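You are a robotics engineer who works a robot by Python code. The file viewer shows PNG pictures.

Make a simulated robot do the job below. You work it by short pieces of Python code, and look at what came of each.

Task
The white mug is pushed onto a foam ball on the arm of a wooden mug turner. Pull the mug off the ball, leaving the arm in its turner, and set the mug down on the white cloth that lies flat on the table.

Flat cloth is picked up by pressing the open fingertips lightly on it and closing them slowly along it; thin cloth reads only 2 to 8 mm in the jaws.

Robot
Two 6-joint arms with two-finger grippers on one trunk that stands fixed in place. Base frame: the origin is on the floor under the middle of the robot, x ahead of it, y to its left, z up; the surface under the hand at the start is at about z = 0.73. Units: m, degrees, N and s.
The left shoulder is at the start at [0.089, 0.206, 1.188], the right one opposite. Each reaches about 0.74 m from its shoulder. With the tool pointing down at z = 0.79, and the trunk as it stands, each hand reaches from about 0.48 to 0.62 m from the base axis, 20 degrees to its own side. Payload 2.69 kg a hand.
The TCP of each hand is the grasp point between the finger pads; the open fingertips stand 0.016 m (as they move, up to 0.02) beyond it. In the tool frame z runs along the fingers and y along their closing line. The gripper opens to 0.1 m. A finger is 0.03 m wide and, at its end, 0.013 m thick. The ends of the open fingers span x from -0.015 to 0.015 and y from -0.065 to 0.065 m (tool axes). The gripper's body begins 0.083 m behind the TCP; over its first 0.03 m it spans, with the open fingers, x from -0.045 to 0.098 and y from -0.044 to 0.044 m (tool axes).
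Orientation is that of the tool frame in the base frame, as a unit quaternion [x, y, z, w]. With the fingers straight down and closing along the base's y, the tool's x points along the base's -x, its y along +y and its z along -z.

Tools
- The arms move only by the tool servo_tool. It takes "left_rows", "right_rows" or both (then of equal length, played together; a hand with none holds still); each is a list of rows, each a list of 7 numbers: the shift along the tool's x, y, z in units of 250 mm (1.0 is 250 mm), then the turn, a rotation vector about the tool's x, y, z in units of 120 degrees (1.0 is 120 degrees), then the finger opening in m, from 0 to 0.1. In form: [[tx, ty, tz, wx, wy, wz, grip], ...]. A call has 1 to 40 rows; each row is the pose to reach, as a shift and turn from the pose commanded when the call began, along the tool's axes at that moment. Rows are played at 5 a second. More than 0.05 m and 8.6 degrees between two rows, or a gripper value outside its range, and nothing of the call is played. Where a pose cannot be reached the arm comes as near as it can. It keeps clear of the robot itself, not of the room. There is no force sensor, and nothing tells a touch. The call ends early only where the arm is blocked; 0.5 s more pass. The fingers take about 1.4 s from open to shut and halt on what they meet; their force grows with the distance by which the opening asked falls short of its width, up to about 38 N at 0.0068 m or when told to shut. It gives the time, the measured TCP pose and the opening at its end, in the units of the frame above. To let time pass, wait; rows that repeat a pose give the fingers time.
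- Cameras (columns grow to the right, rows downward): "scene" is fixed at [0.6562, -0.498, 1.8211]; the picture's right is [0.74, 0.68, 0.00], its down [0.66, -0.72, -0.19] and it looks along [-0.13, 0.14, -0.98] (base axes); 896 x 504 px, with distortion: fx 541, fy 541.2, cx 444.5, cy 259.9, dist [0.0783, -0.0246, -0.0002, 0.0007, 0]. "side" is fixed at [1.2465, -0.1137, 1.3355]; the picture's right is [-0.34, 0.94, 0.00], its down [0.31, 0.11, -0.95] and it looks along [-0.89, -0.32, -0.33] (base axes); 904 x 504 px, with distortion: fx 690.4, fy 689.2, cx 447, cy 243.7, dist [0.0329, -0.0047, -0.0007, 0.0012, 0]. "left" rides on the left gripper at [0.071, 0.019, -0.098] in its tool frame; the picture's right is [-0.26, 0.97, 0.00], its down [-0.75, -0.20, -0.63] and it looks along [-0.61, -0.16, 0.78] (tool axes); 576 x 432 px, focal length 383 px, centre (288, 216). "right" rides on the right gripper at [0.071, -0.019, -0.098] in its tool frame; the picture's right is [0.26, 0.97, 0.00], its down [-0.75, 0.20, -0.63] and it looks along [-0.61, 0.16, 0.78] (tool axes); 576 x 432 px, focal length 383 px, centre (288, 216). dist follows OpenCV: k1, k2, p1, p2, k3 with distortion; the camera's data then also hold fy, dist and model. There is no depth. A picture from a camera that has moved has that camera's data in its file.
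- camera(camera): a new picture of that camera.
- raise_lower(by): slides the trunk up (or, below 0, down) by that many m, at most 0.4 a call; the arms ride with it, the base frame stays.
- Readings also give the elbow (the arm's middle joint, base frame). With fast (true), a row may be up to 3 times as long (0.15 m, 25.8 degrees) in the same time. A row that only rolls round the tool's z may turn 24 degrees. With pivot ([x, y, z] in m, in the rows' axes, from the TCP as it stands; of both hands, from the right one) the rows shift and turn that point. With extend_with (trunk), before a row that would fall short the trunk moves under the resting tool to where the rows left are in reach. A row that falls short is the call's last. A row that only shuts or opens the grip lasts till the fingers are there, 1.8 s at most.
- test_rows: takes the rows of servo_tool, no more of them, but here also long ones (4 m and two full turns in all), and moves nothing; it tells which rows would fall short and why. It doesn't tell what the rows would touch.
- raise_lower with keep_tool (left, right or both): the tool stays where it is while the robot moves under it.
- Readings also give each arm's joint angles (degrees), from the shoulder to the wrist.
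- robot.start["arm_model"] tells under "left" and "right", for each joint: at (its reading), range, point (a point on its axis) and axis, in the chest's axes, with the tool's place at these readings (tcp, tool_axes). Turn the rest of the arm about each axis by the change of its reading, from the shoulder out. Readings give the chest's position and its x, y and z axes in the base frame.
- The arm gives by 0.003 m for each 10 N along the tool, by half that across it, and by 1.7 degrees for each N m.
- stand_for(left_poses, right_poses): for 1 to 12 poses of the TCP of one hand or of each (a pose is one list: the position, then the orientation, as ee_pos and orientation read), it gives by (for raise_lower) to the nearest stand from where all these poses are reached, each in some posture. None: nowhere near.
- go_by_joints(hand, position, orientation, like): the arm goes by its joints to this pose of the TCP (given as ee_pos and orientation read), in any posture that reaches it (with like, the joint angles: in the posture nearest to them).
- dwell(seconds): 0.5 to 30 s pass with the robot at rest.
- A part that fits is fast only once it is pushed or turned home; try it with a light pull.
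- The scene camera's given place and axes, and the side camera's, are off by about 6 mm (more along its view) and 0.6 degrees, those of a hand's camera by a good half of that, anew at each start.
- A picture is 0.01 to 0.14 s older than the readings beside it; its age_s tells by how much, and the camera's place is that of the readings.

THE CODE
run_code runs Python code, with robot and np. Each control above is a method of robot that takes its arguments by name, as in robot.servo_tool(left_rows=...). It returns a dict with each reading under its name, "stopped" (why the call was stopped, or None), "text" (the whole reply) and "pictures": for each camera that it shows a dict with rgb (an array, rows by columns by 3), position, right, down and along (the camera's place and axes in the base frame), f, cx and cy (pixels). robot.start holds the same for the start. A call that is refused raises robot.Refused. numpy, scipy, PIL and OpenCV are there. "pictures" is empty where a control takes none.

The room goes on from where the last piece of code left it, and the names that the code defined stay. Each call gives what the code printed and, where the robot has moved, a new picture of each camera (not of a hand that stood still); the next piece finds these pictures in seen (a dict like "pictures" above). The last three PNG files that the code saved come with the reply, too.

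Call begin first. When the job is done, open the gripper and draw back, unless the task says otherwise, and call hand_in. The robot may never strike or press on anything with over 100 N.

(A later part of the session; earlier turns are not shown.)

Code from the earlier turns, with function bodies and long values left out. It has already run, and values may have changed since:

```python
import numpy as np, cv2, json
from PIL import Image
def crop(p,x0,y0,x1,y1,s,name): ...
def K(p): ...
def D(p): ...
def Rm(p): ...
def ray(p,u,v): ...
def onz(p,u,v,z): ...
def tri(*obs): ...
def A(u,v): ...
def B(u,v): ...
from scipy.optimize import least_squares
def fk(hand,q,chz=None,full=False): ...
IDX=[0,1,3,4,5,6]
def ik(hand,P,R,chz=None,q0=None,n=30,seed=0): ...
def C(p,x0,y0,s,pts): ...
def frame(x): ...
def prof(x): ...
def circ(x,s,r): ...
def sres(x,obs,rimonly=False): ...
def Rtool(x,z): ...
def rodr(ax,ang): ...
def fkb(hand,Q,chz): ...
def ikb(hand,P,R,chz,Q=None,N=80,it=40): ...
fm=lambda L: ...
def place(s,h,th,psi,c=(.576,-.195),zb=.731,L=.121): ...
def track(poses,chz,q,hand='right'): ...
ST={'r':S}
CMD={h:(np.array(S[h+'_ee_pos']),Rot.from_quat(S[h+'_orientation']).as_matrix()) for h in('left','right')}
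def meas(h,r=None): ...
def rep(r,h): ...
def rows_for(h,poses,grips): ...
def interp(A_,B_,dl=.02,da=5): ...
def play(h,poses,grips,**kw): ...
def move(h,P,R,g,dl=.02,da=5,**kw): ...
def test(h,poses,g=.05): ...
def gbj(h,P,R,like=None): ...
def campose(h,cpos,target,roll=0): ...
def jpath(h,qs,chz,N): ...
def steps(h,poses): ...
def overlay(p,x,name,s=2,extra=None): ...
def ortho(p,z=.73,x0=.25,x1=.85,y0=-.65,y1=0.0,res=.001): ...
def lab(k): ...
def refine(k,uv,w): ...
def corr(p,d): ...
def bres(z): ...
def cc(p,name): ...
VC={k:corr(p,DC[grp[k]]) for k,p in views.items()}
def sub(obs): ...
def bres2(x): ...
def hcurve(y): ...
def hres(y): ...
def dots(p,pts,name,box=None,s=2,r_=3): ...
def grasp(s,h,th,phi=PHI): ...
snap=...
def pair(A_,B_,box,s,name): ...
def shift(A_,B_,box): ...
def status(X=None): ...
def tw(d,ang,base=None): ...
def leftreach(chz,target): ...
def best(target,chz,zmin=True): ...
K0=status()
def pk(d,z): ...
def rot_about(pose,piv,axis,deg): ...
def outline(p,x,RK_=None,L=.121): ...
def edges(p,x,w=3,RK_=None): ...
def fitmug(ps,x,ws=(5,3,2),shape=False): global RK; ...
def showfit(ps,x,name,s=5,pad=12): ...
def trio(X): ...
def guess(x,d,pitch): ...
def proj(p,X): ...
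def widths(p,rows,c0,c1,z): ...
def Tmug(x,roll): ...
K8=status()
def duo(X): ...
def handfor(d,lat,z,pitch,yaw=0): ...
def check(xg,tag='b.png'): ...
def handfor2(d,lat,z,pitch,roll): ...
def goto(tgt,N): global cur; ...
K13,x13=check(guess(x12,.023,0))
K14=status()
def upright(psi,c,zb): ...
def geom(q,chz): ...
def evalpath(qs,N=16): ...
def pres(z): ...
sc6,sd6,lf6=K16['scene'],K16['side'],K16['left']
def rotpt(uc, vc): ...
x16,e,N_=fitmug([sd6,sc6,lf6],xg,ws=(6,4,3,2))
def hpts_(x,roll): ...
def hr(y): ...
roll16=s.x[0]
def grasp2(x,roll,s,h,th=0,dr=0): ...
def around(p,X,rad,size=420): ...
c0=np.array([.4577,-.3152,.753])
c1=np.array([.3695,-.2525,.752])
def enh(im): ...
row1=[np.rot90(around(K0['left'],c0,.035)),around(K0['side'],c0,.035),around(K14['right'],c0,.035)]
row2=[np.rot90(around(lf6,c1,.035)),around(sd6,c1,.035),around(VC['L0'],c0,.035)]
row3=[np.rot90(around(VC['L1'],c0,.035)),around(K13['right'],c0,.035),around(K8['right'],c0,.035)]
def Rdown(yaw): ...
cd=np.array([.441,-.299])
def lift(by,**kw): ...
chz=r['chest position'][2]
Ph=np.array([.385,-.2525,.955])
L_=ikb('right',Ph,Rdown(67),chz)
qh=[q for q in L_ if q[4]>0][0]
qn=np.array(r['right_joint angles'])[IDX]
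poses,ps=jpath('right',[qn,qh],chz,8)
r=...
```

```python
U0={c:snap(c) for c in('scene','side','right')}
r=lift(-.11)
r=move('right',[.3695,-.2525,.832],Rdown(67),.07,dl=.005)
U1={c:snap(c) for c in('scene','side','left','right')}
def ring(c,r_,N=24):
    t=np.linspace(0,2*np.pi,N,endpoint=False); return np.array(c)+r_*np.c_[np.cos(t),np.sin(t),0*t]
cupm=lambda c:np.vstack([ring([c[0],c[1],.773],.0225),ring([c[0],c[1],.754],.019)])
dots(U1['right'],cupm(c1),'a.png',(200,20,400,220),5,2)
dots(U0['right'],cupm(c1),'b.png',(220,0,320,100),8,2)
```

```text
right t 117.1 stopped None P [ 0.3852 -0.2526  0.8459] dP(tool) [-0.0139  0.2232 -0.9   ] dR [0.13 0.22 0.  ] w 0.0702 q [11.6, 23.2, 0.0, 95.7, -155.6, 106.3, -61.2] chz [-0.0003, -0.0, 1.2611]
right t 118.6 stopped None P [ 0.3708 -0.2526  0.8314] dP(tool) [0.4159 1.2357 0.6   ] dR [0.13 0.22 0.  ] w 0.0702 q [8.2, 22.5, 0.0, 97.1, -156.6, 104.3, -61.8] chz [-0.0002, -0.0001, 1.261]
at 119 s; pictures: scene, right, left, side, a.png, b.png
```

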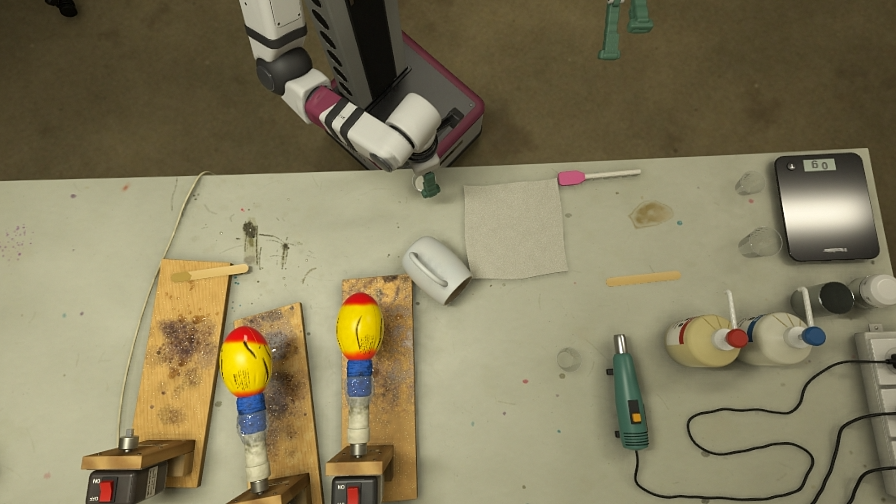

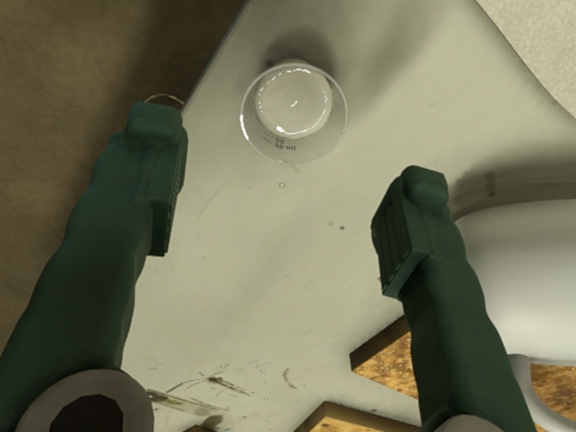

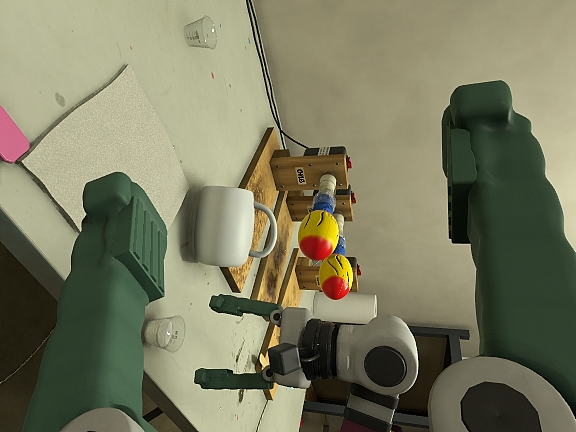

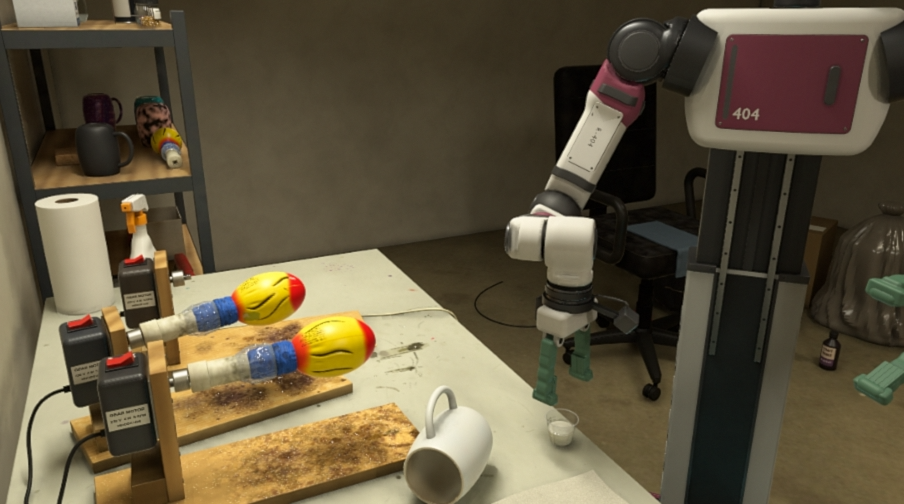

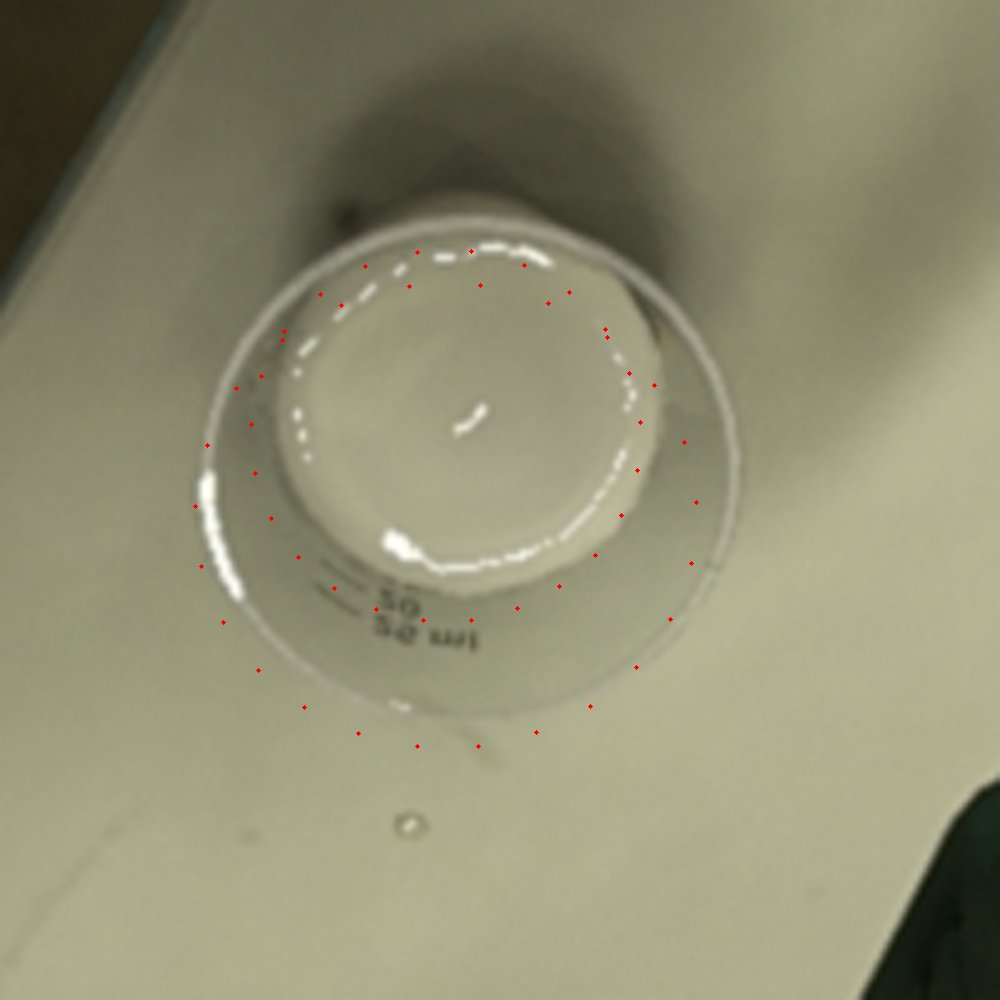

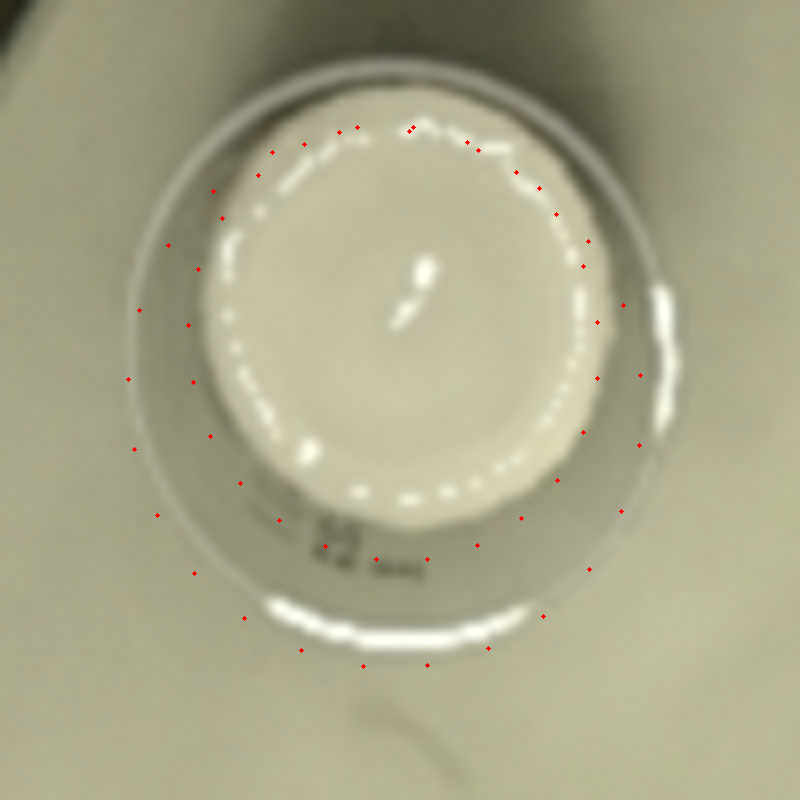

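```python
robs=C(U1['right'],200,20,5,[(470,222),(600,255),(700,350),(735,470),(705,590),(620,675),(470,716),(330,680),(235,590),(208,470),(250,345),(350,255)])+C(U0['right'],220,0,8,[(400,65),(560,120),(655,270),(668,370),(610,535),(400,640),(270,603),(150,460),(130,340),(180,175),(290,85)])+C(sd6,380,370,5,[(832,235),(905,192),(993,245),(920,286)])
def cres(y):
    pts=ring(y[:3],y[3],720); out=[]
    for p,uu,vv in robs:
        c,d=ray(p,uu,vv); w=pts-c; out.append(np.linalg.norm(w-np.outer(w@d,d),axis=1).min())
    return np.array(out)
s=least_squares(cres,[.371,-.249,.773,.0235],x_scale=.001,diff_step=1e-4); cu=s.x; print(cu,(s.fun*1000).round(1))
mk=onz(*C(U1['right'],200,20,5,[(395,630)])[0],.762); print('mark azimuth now',np.degrees(np.arctan2(*(mk-cu[:3])[1::-1])),np.linalg.norm((mk-cu[:3])[:2]))
mk0=onz(VC['L1'],*(lambda uv,k:(uv[0]+(210-147)/210*k,uv[1]+(140-210)/210*k))(proj(VC['L1'],c0)[0],.035*383/np.linalg.norm(VC['L1']['position']-c0)),.762)
print(mk0)
Pc=np.array([cu[0],cu[1],.766])+.0005*Rdown(67)[:,1]
r=move('right',Pc+[0,0,.035],Rdown(67),.07,dl=.008)
r=move('right',Pc,Rdown(67),.066,dl=.005)
U2={c:snap(c) for c in('side','left','right')}
Image.fromarray(np.hstack([around(U2['side'],c1+[0,0,.015],.06,600),np.rot90(around(U2['left'],c1+[0,0,.015],.06,600))])).save('a.png')
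```

```text
[ 0.3716 -0.2505  0.7694  0.0238] [0.2 0.2 0.3 0.5 0.7 0.2 0.4 0.5 0.2 0.5 0.6 0.3 0.5 0.5 0.4 0.7 0.9 0.3
 0.2 0.5 0.5 0.8 0.8 0.7 0.9 2.1 0.4]
mark azimuth now -118.8367031967624 0.019154055584305513
[ 0.4691 -0.3201  0.762 ]
right t 119.8 stopped None P [ 0.3711 -0.2497  0.801 ] dP(tool) [ 0.562  -1.2756  0.    ] dR [0.19 0.13 0.  ] w 0.0702 q [7.5, 20.1, 0.0, 91.0, -159.5, 98.2, -64.4] chz [-0.0001, -0.0001, 1.261]
right t 121.6 stopped None P [ 0.3714 -0.251   0.7651] dP(tool) [-0.5174 -0.4915  0.9   ] dR [0.19 0.13 0.  ] w 0.0661 q [7.3, 18.2, 0.0, 83.1, -161.6, 90.6, -67.1] chz [-0.0001, -0.0001, 1.261]
at 122 s; pictures: scene, right, side, a.png
```

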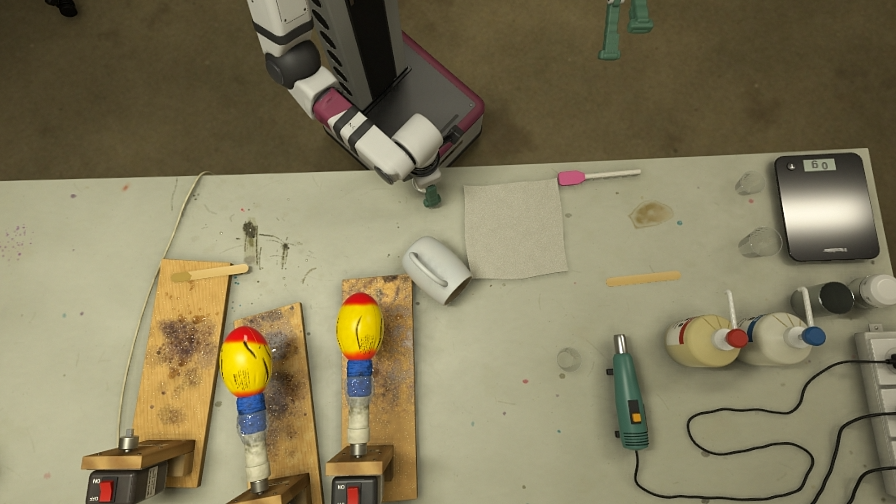

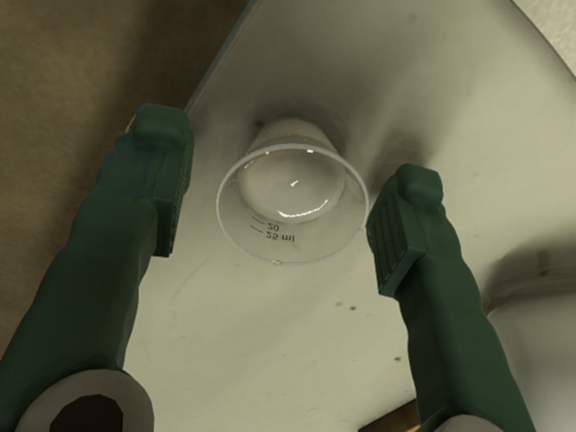

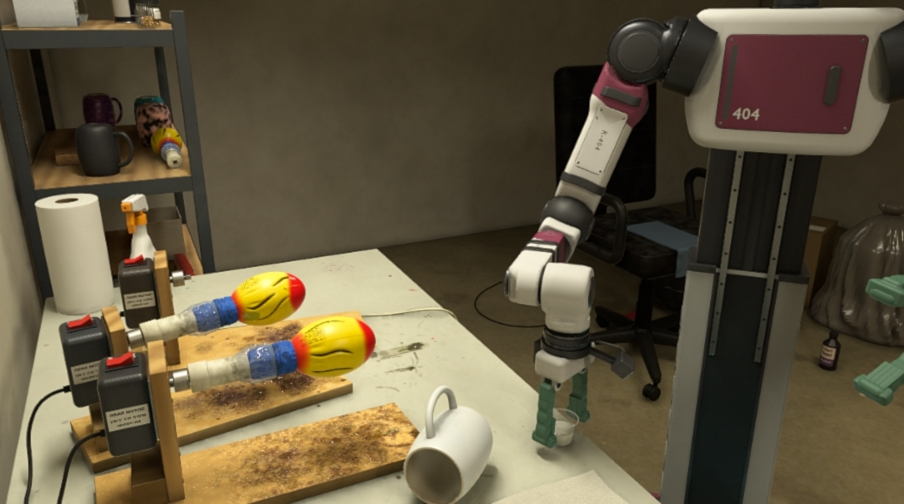

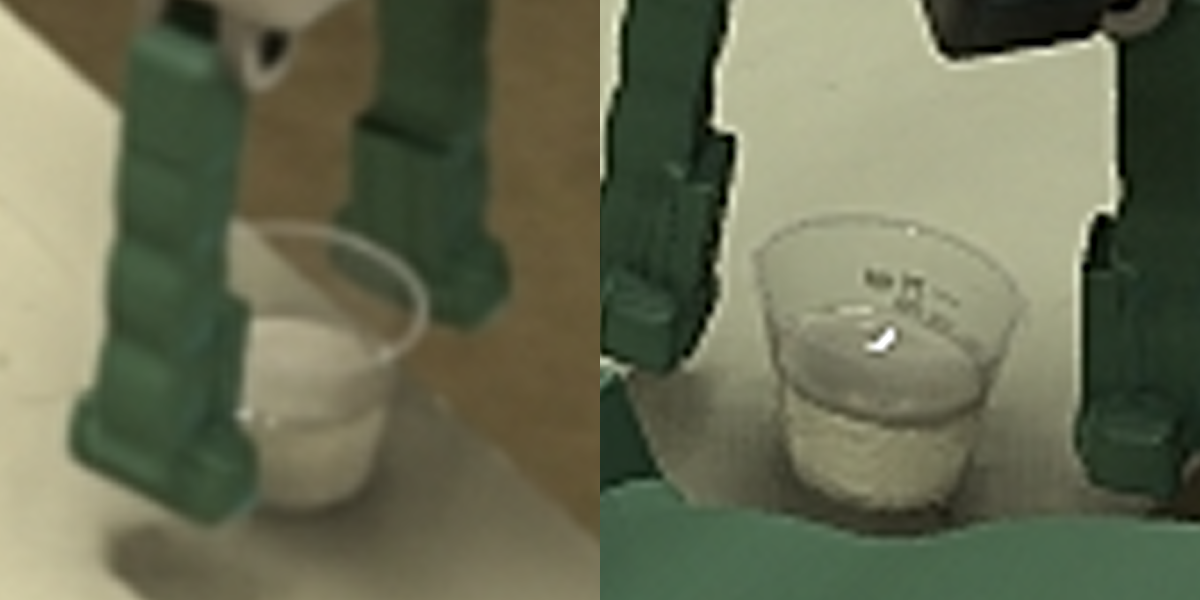

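```python
Rc=Rdown(67); Pc=Pc+.002*Rc[:,1]+[0,0,-.002]
r=play('right',[(Pc,Rc)]*3,.066)
for gcup in [.050,.0465,.043,.0395]:
    r=play('right',[(Pc,Rc)],gcup)
    if r['right_width']-gcup>.0018: break
print(gcup)
U3={c:snap(c) for c in('side','left','right')}
Image.fromarray(np.hstack([around(U3['side'],c1+[0,0,.015],.06,600),np.rot90(around(U3['left'],c1+[0,0,.015],.06,600))])).save('a.png')
```

```text
right t 122.3 stopped None P [ 0.3747 -0.2513  0.7637] dP(tool) [0.4958 0.6634 0.3   ] dR [0.19 0.13 0.  ] w 0.0661 q [7.8, 18.2, 0.0, 82.2, -161.7, 90.1, -67.2] chz [-0.0001, -0.0, 1.261]
right t 123.3 stopped None P [ 0.3748 -0.2515  0.7631] dP(tool) [0.3508 0.8336 0.9   ] dR [0.19 0.13 0.  ] w 0.0502 q [7.8, 18.1, 0.0, 81.9, -161.7, 89.9, -67.3] chz [-0.0001, -0.0, 1.261]
right t 124.2 stopped None P [ 0.3741 -0.2529  0.7646] dP(tool) [-1.2114  0.7362 -0.6   ] dR [0.19 0.13 0.  ] w 0.047 q [7.8, 18.1, 0.0, 82.1, -161.7, 90.1, -67.2] chz [-0.0002, -0.0, 1.261]
right t 125.1 stopped None P [ 0.3742 -0.2531  0.7643] dP(tool) [-1.3564  0.9064 -0.3   ] dR [0.19 0.13 0.  ] w 0.0427 q [7.9, 18.2, 0.0, 81.9, -161.6, 90.0, -67.3] chz [-0.0001, -0.0, 1.261]
right t 126.1 stopped None P [ 0.3741 -0.2528  0.7641] dP(tool) [-1.1193  0.6972 -0.1   ] dR [-0.19 -0.13 -0.16] w 0.0389 q [7.7, 18.0, 0.0, 82.2, -162.1, 89.9, -67.2] chz [-0.0004, 0.0001, 1.261]
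0.0395
at 126 s; pictures: scene, right, side, a.png
```

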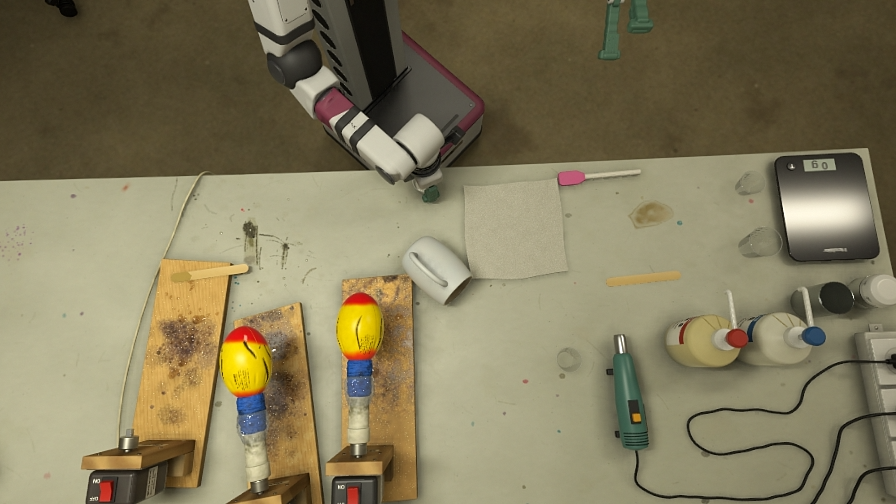

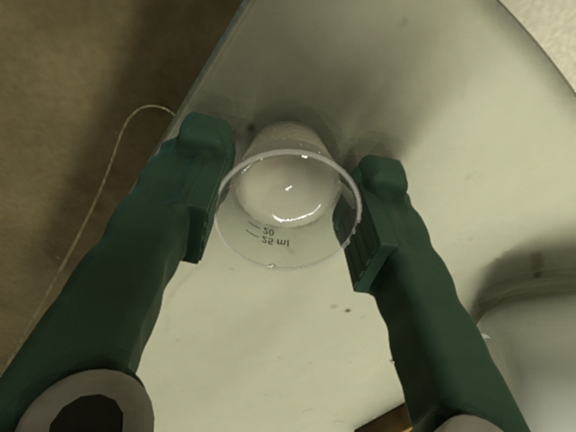

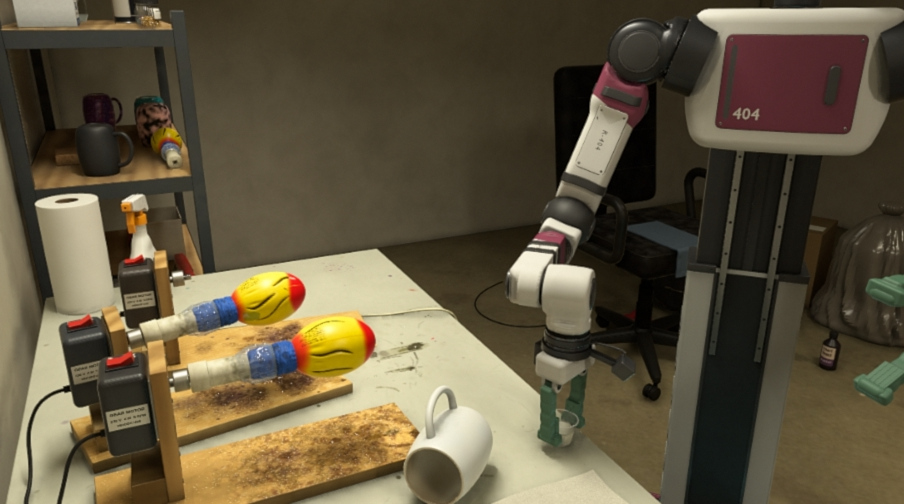

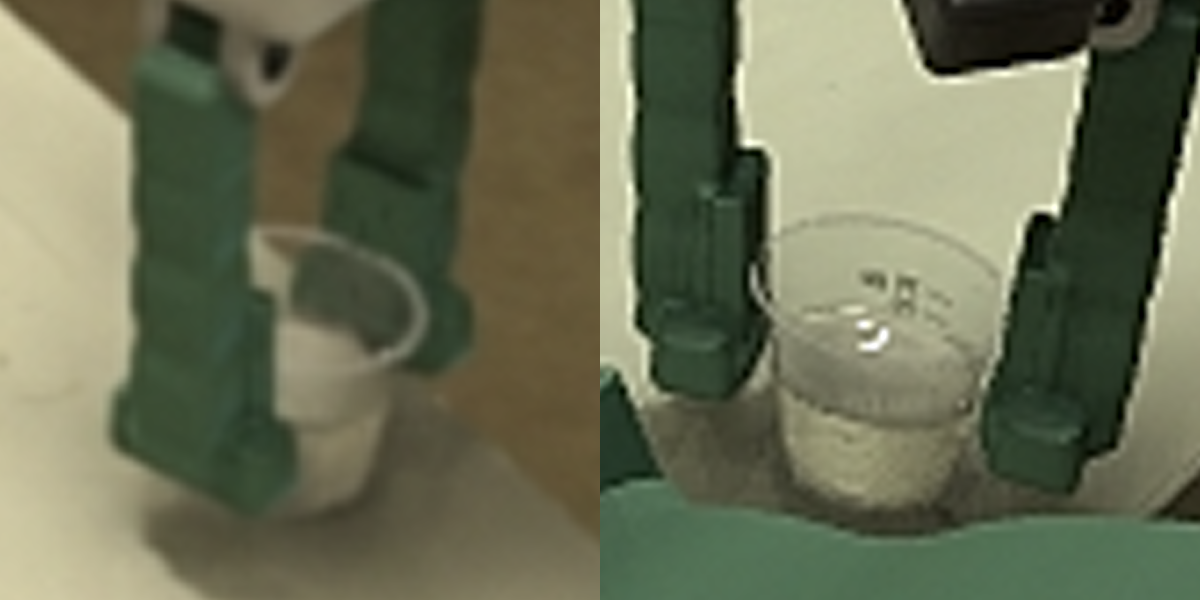

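```python
gcup=.036
r=play('right',[(Pc,Rc)],gcup)
r=play('right',[(Pc,Rc)]*2,gcup)
Ua=snap('right')
if r['right_width']-gcup>.001:
    r=move('right',Pc+[0,0,.008],Rc,gcup,dl=.002)
U4={c:snap(c) for c in('side','left','right')}
pair(Ua,U4['right'],(190,90,400,300),3,'b.png')
Image.fromarray(np.hstack([around(U4['side'],c1+[0,0,.015],.06,600),np.rot90(around(U4['left'],c1+[0,0,.015],.06,600))])).save('a.png')
```

```text
right t 127.0 stopped None P [ 0.3744 -0.2528  0.7641] dP(tool) [-1.0021  0.9733 -0.1   ] dR [-0.19 -0.13 -0.16] w 0.038 q [7.8, 18.0, 0.0, 82.2, -162.1, 89.9, -67.2] chz [-0.0002, -0.0, 1.261]
right t 127.5 stopped None P [ 0.3744 -0.2529  0.7641] dP(tool) [-1.0942  1.0124 -0.1   ] dR [-0.19 -0.13 -0.16] w 0.038 q [7.8, 18.0, 0.0, 82.2, -162.1, 89.9, -67.2] chz [-0.0002, -0.0, 1.261]
right t 128.6 stopped None P [ 0.3738 -0.2529  0.7725] dP(tool) [-1.3286  0.4601 -0.5   ] dR [-0.19 -0.13 -0.16] w 0.038 q [7.4, 18.5, 0.0, 84.7, -161.5, 91.9, -66.6] chz [-0.0001, -0.0001, 1.261]
at 129 s; pictures: scene, right, side, b.png, a.png
```

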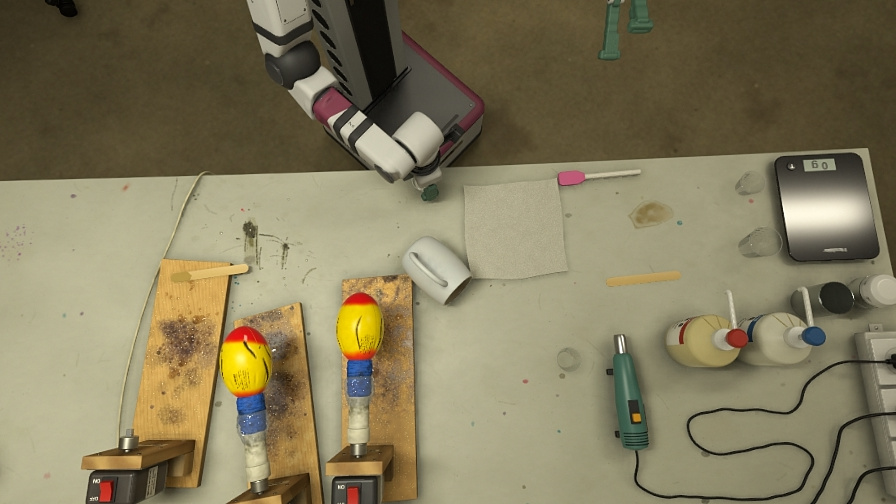

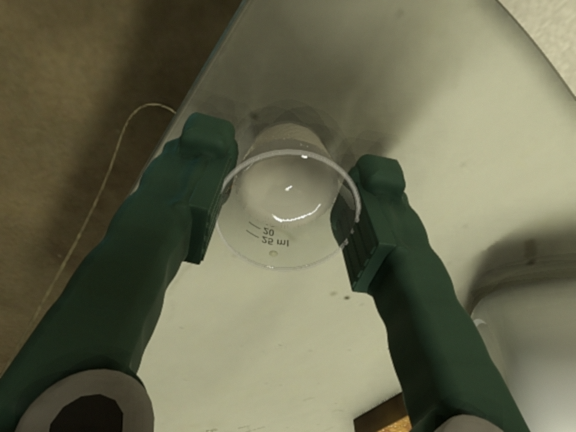

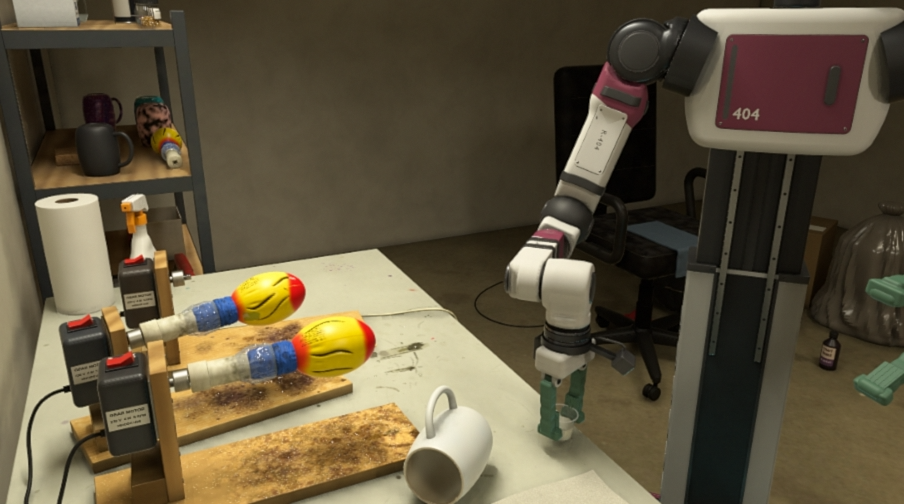

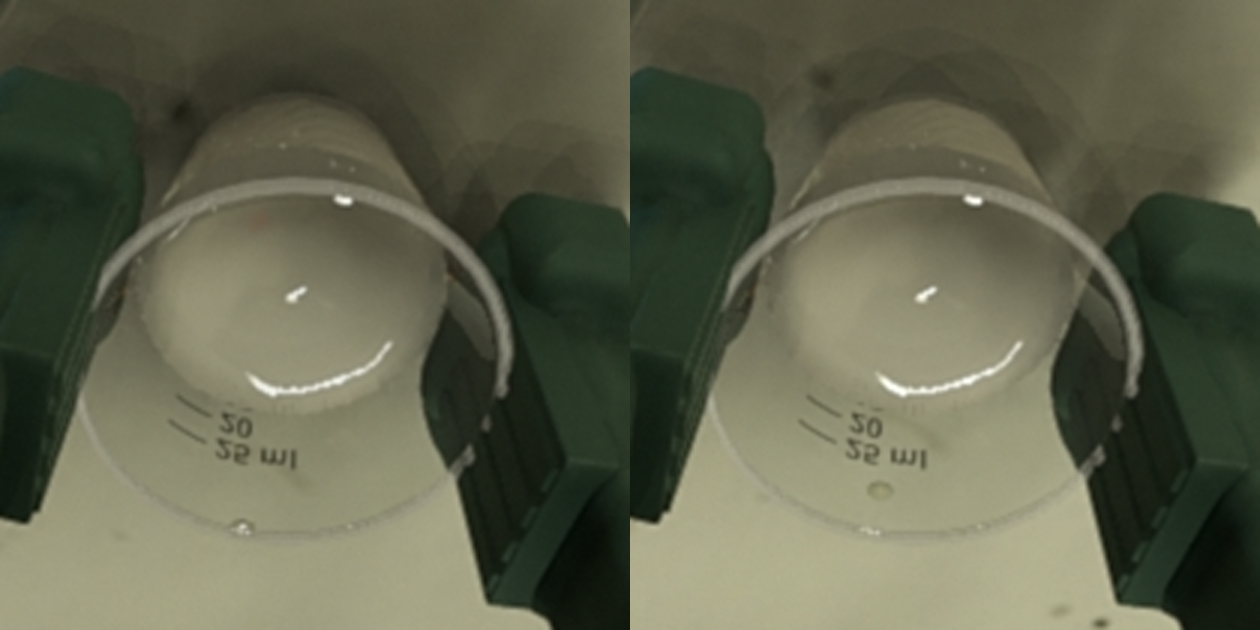

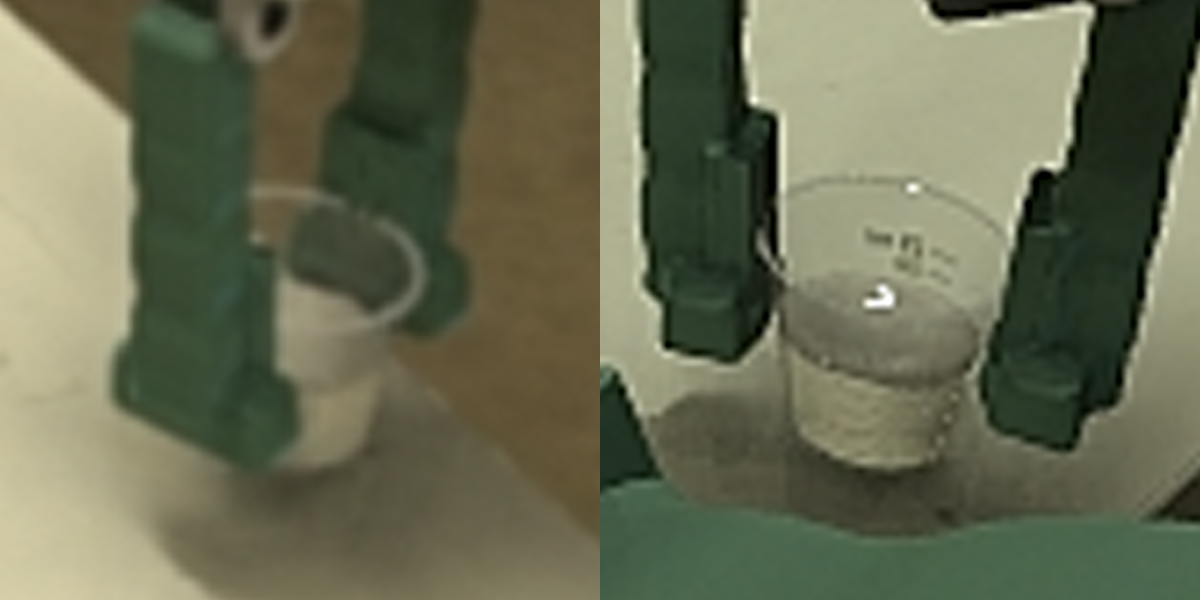

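```python
def uncrop(p,X,rad,u_,v_,size=420):
    uv=proj(p,X)[0]; k=rad*p['f']/np.linalg.norm(p['position']-X); return uv[0]+(u_-size/2)*2*k/size,uv[1]+(v_-size/2)*2*k/size
m0=onz(VC['L0'],*uncrop(VC['L0'],c0,.035,125,350),.762); az0=np.degrees(np.arctan2(*(m0-c0)[1::-1])); print(az0,np.linalg.norm((m0-c0)[:2]))
Rd=Rdown(67+58); Pd=np.r_[cd,Pc[2]]
p1=interp(CMD['right'],(np.array([.395,-.265,Pc[2]+.010]),Rd),.004,4)
p2=interp(p1[-1],(Pd+[0,0,.010],Rd),.005,4)
t=test('right',p1+p2,gcup); print(t)
if 'would fall short' not in t:
    r=play('right',p1+p2+p2[-1:],gcup)
U5={c:snap(c) for c in('side','left','right')}
cX=np.r_[cd,.77]
Image.fromarray(np.hstack([around(U5['side'],cX,.08,600),np.rot90(around(U5['left'],cX,.08,600))])).save('a.png')
```

```text
-55.35389873343922 0.01853308300968096
every row is in reach
right t 134.4 stopped None P [ 0.4403 -0.2996  0.775 ] dP(tool) [-0.09   -0.9176 -1.    ] dR [ 0.15  0.05 -0.08] w 0.038 q [21.4, 24.5, 0.0, 60.9, -156.0, 83.9, -130.6] chz [-0.0, -0.0001, 1.261]
at 134 s; pictures: scene, right, side, a.png
```

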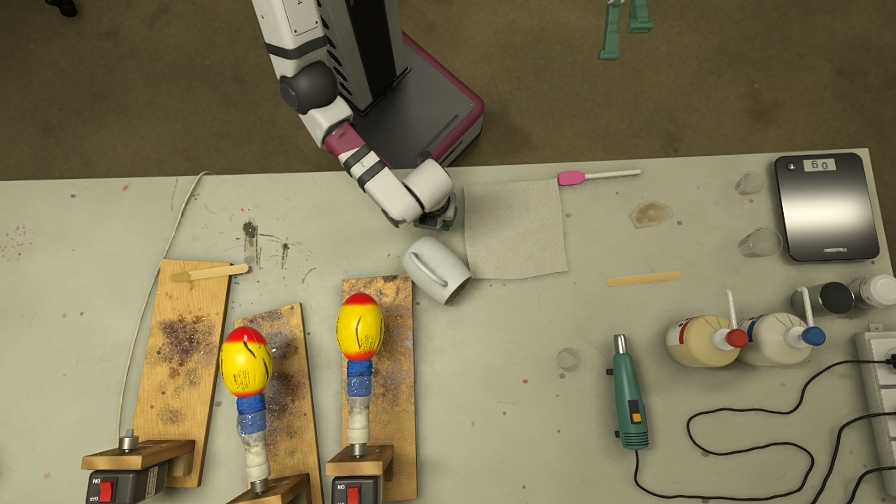

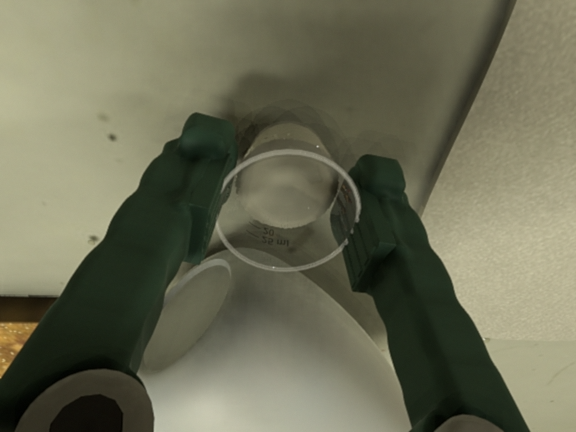

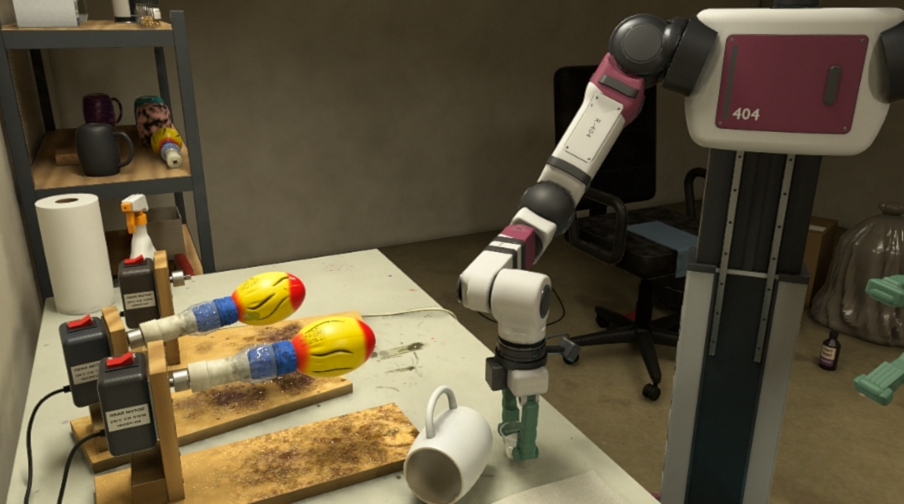

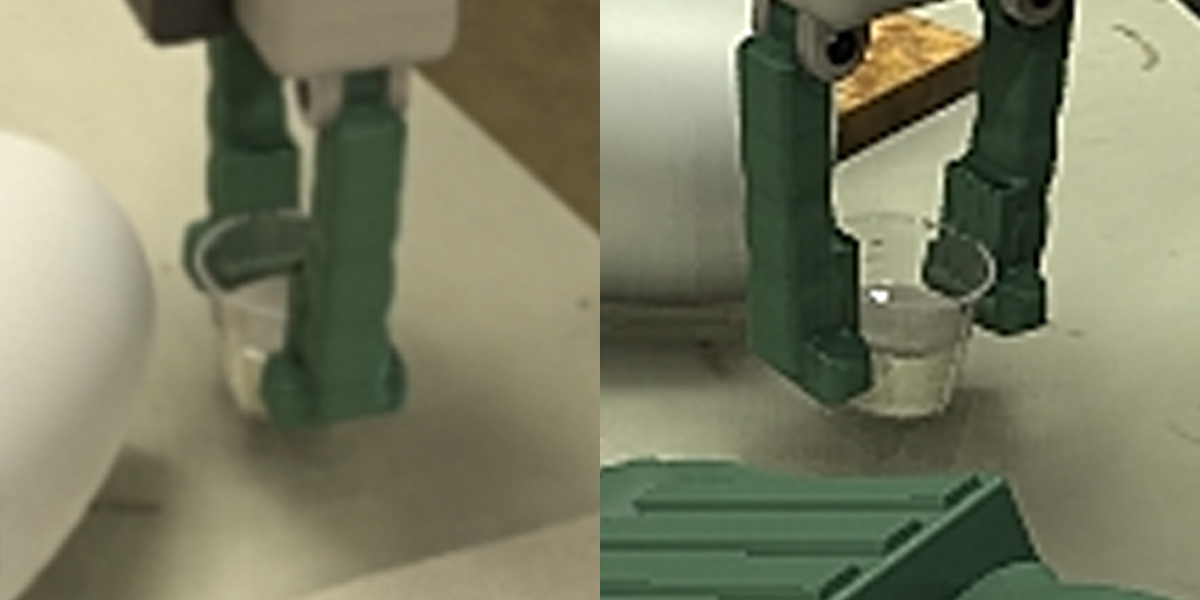

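```python
Rd=Rdown(67+62)
poses=interp(CMD['right'],(Pd+[0,0,-.0007],Rd),.0015,1)
r=play('right',poses+poses[-1:]*2,gcup)
r=play('right',[CMD['right']]*2,[.046,.064])
r=move('right',Pd+[-.003,.003,.075],Rd,.064,dl=.008)
U6={c:snap(c) for c in('scene','side','left','right')}
Image.fromarray(np.hstack([around(U6['side'],cX,.06,600),np.rot90(around(U6['left'],cX,.06,600))])).save('a.png')
```

```text
right t 136.5 stopped None P [ 0.4411 -0.3003  0.7633] dP(tool) [-1.0732 -0.7404  0.    ] dR [ 0.21 -0.1   0.18] w 0.038 q [21.9, 23.8, 0.0, 57.5, -156.6, 81.4, -135.2] chz [-0.0001, -0.0001, 1.261]
right t 138.1 stopped None P [ 0.4414 -0.3002  0.7631] dP(tool) [-1.1843 -0.4443  0.2   ] dR [ 0.21 -0.1   0.18] w 0.0638 q [22.0, 23.8, 0.0, 57.3, -156.6, 81.3, -135.3] chz [-0.0001, -0.0001, 1.261]
right t 140.6 stopped None P [ 0.4381 -0.2968  0.8379] dP(tool) [-0.6846 -0.4257  1.1   ] dR [ 0.21 -0.1   0.18] w 0.0638 q [20.5, 28.0, 0.0, 76.8, -152.5, 98.2, -128.9] chz [-0.0001, -0.0, 1.261]
at 141 s; pictures: scene, right, side, a.png
```

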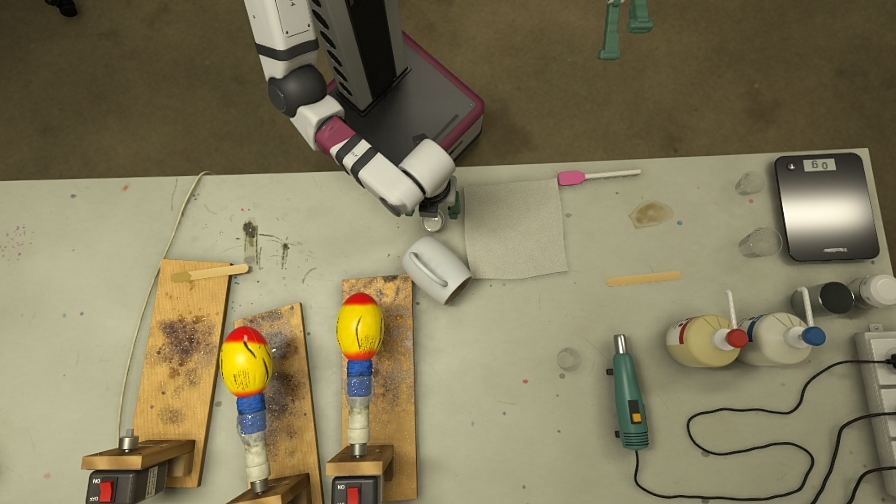

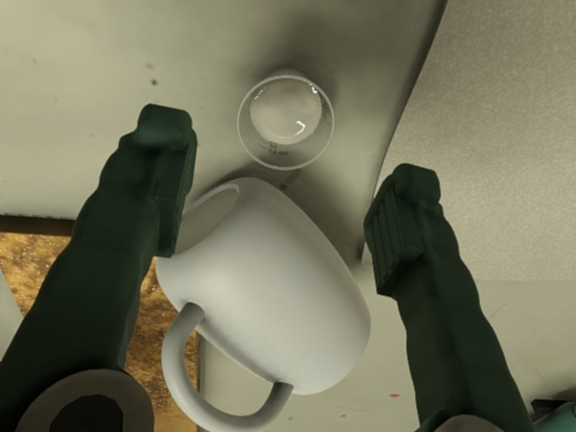

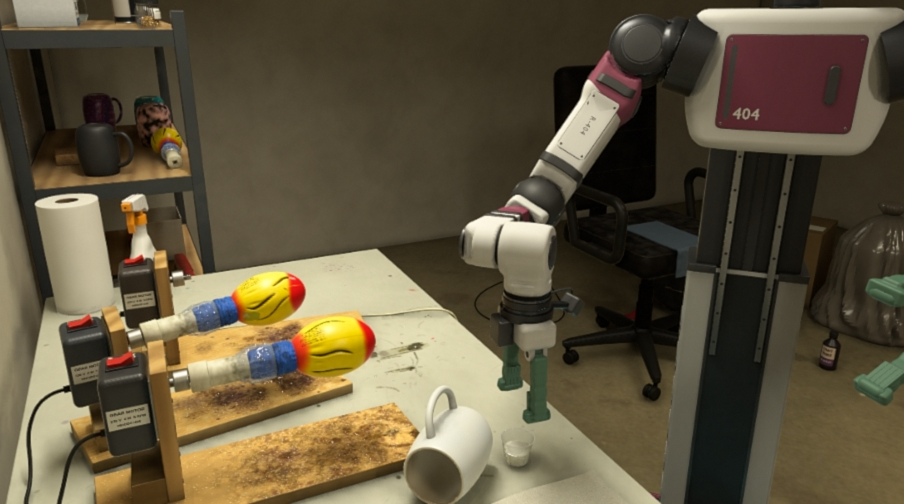

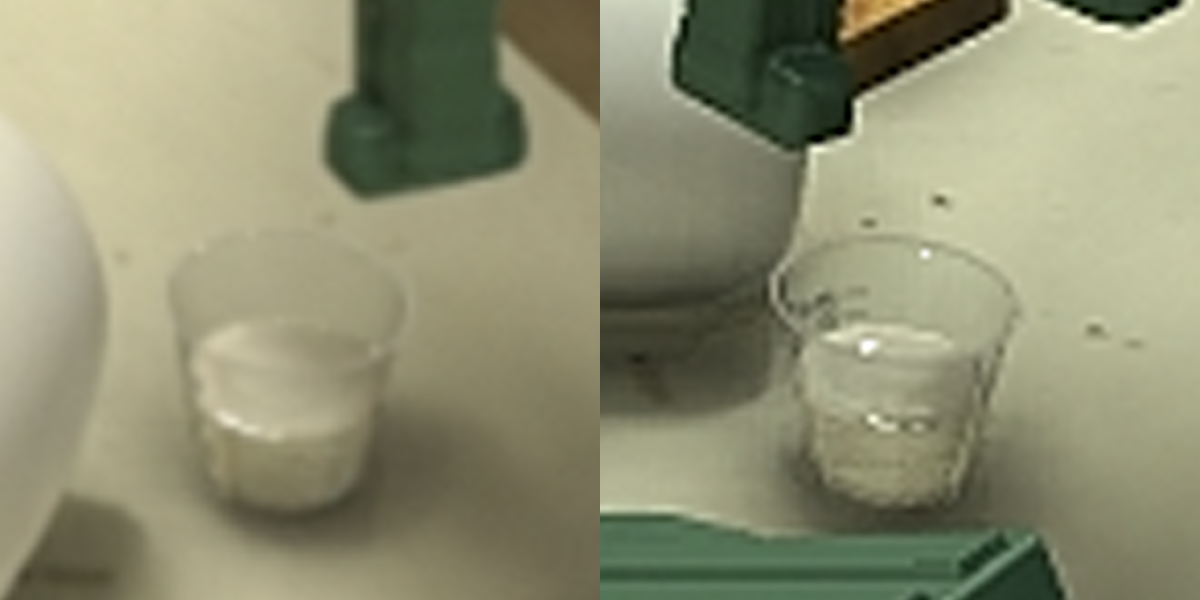

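```python
Pg,Rg=grasp2(x16,roll16,.045,.066)
W1=(np.array([.452,-.305,.90]),Rdown(129)); W2=(np.array([.48,-.33,.935]),Rdown(60)); W3=(np.array([.495,-.385,.935]),Rg)
p1=interp(CMD['right'],W1,.012)+interp(W1,W2,.012,7)+interp(W2,W3,.012,7)
qn=np.array(ST['r']['right_joint angles'])[IDX]
T=track(p1,1.261,qn); print(''.join('.' if e<5e-4 else 'X' for q,e in T),fm([q for q,e in T][::4]),len(p1))
t=test('right',p1,.05); print(t)
if 'would fall short' not in t:
    r=play('right',p1,.05)
    r=lift(-.095,keep_tool='right')
    U7={c:snap(c) for c in('scene','side','left','right')}
```

```text
.......................... [[21, 29, 78, -151, 100, -129], [25, 32, 80, -148, 105, -127], [28, 35, 79, -146, 107, -106], [30, 36, 76, -145, 107, -80], [33, 38, 71, -142, 107, -56], [34, 42, 60, -134, 101, -38], [35, 46, 51, -125, 96, -21]] 26
every row is in reach
right t 146.3 stopped None P [ 0.4955 -0.3845  0.9348] dP(tool) [ 0.4711 -0.4294  0.3657] dR [ 0.34  0.01 -0.07] w 0.05 q [34.6, 46.3, 0.0, 48.7, -123.2, 93.9, -16.7] chz [0.0001, -0.0002, 1.261]
right t 148.4 stopped None P [ 0.495  -0.3847  0.9341] dP(tool) [-0.0682 -0.0381  0.9455] dR [ 0.23 -0.   -0.18] w 0.05 q [39.8, 52.9, 0.0, 57.6, -118.2, 106.0, -8.5] chz [-0.0001, 0.001, 1.1667]
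at 148 s; pictures: scene, right, left, side
```

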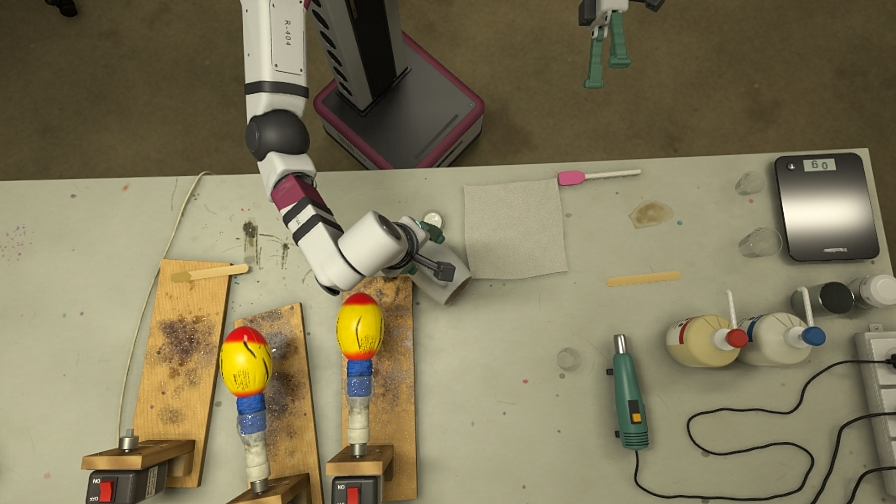

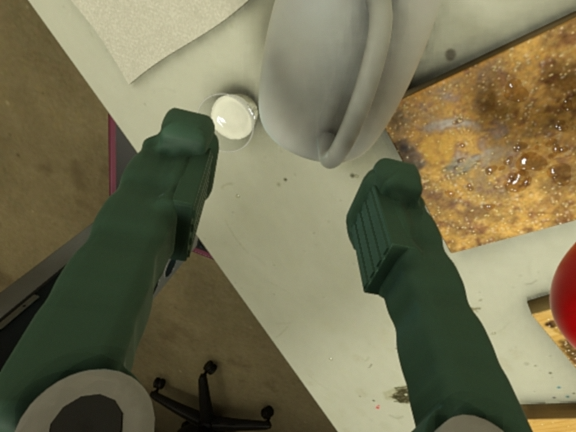

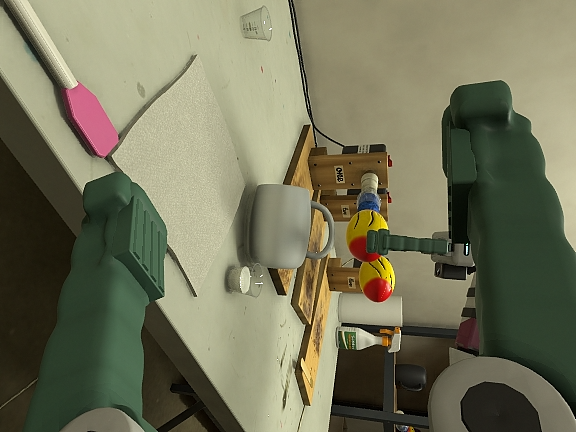

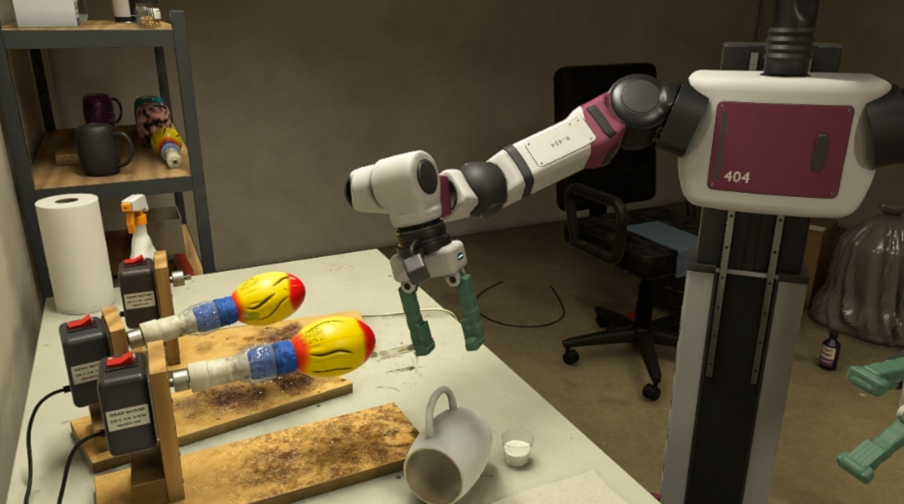

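```python
ps=[U6['side'],U0['scene'],U0['right'],U6['right'],U7['right'],U7['left']]
x17,e,N_=fitmug(ps,x16,ws=(5,3,2)); print(x17[:3],np.degrees(x17[3:]),e,N_)
showfit([U6['right'],U7['right'],U7['left']],x17,'a.png')
Pg,Rg=grasp2(x17,roll16,.045,.066)
poses=interp(CMD['right'],(Pg-.045*Rg[:,2],Rg),.008,2); t=test('right',poses+interp(poses[-1],(Pg,Rg),.01),.035); print(t)
if 'would fall short' not in t:
    r=play('right',poses+poses[-1:]*2,.035)
    U8={c:snap(c) for c in('scene','side','left','right')}
    X,_,ok=outline(U8['right'],x17)
    dots(U8['right'],np.vstack([X[ok],hpts_(x17,roll16)[::8]]),'b.png',(150,0,450,300),3.5,3)
```

```text
[ 0.5771 -0.3742  0.7825] [177.6376  -2.9512] 0.8378746237409249 245
every row is in reach
right t 150.5 stopped None P [ 0.5265 -0.4021  0.8862] dP(tool) [ 0.9746 -0.7638  0.7674] dR [-0.24  0.08  0.01] w 0.0353 q [46.7, 47.9, 0.0, 35.7, -127.9, 97.2, -20.9] chz [-0.0003, 0.001, 1.1667]
at 150 s; pictures: scene, right, side, a.png, b.png
```

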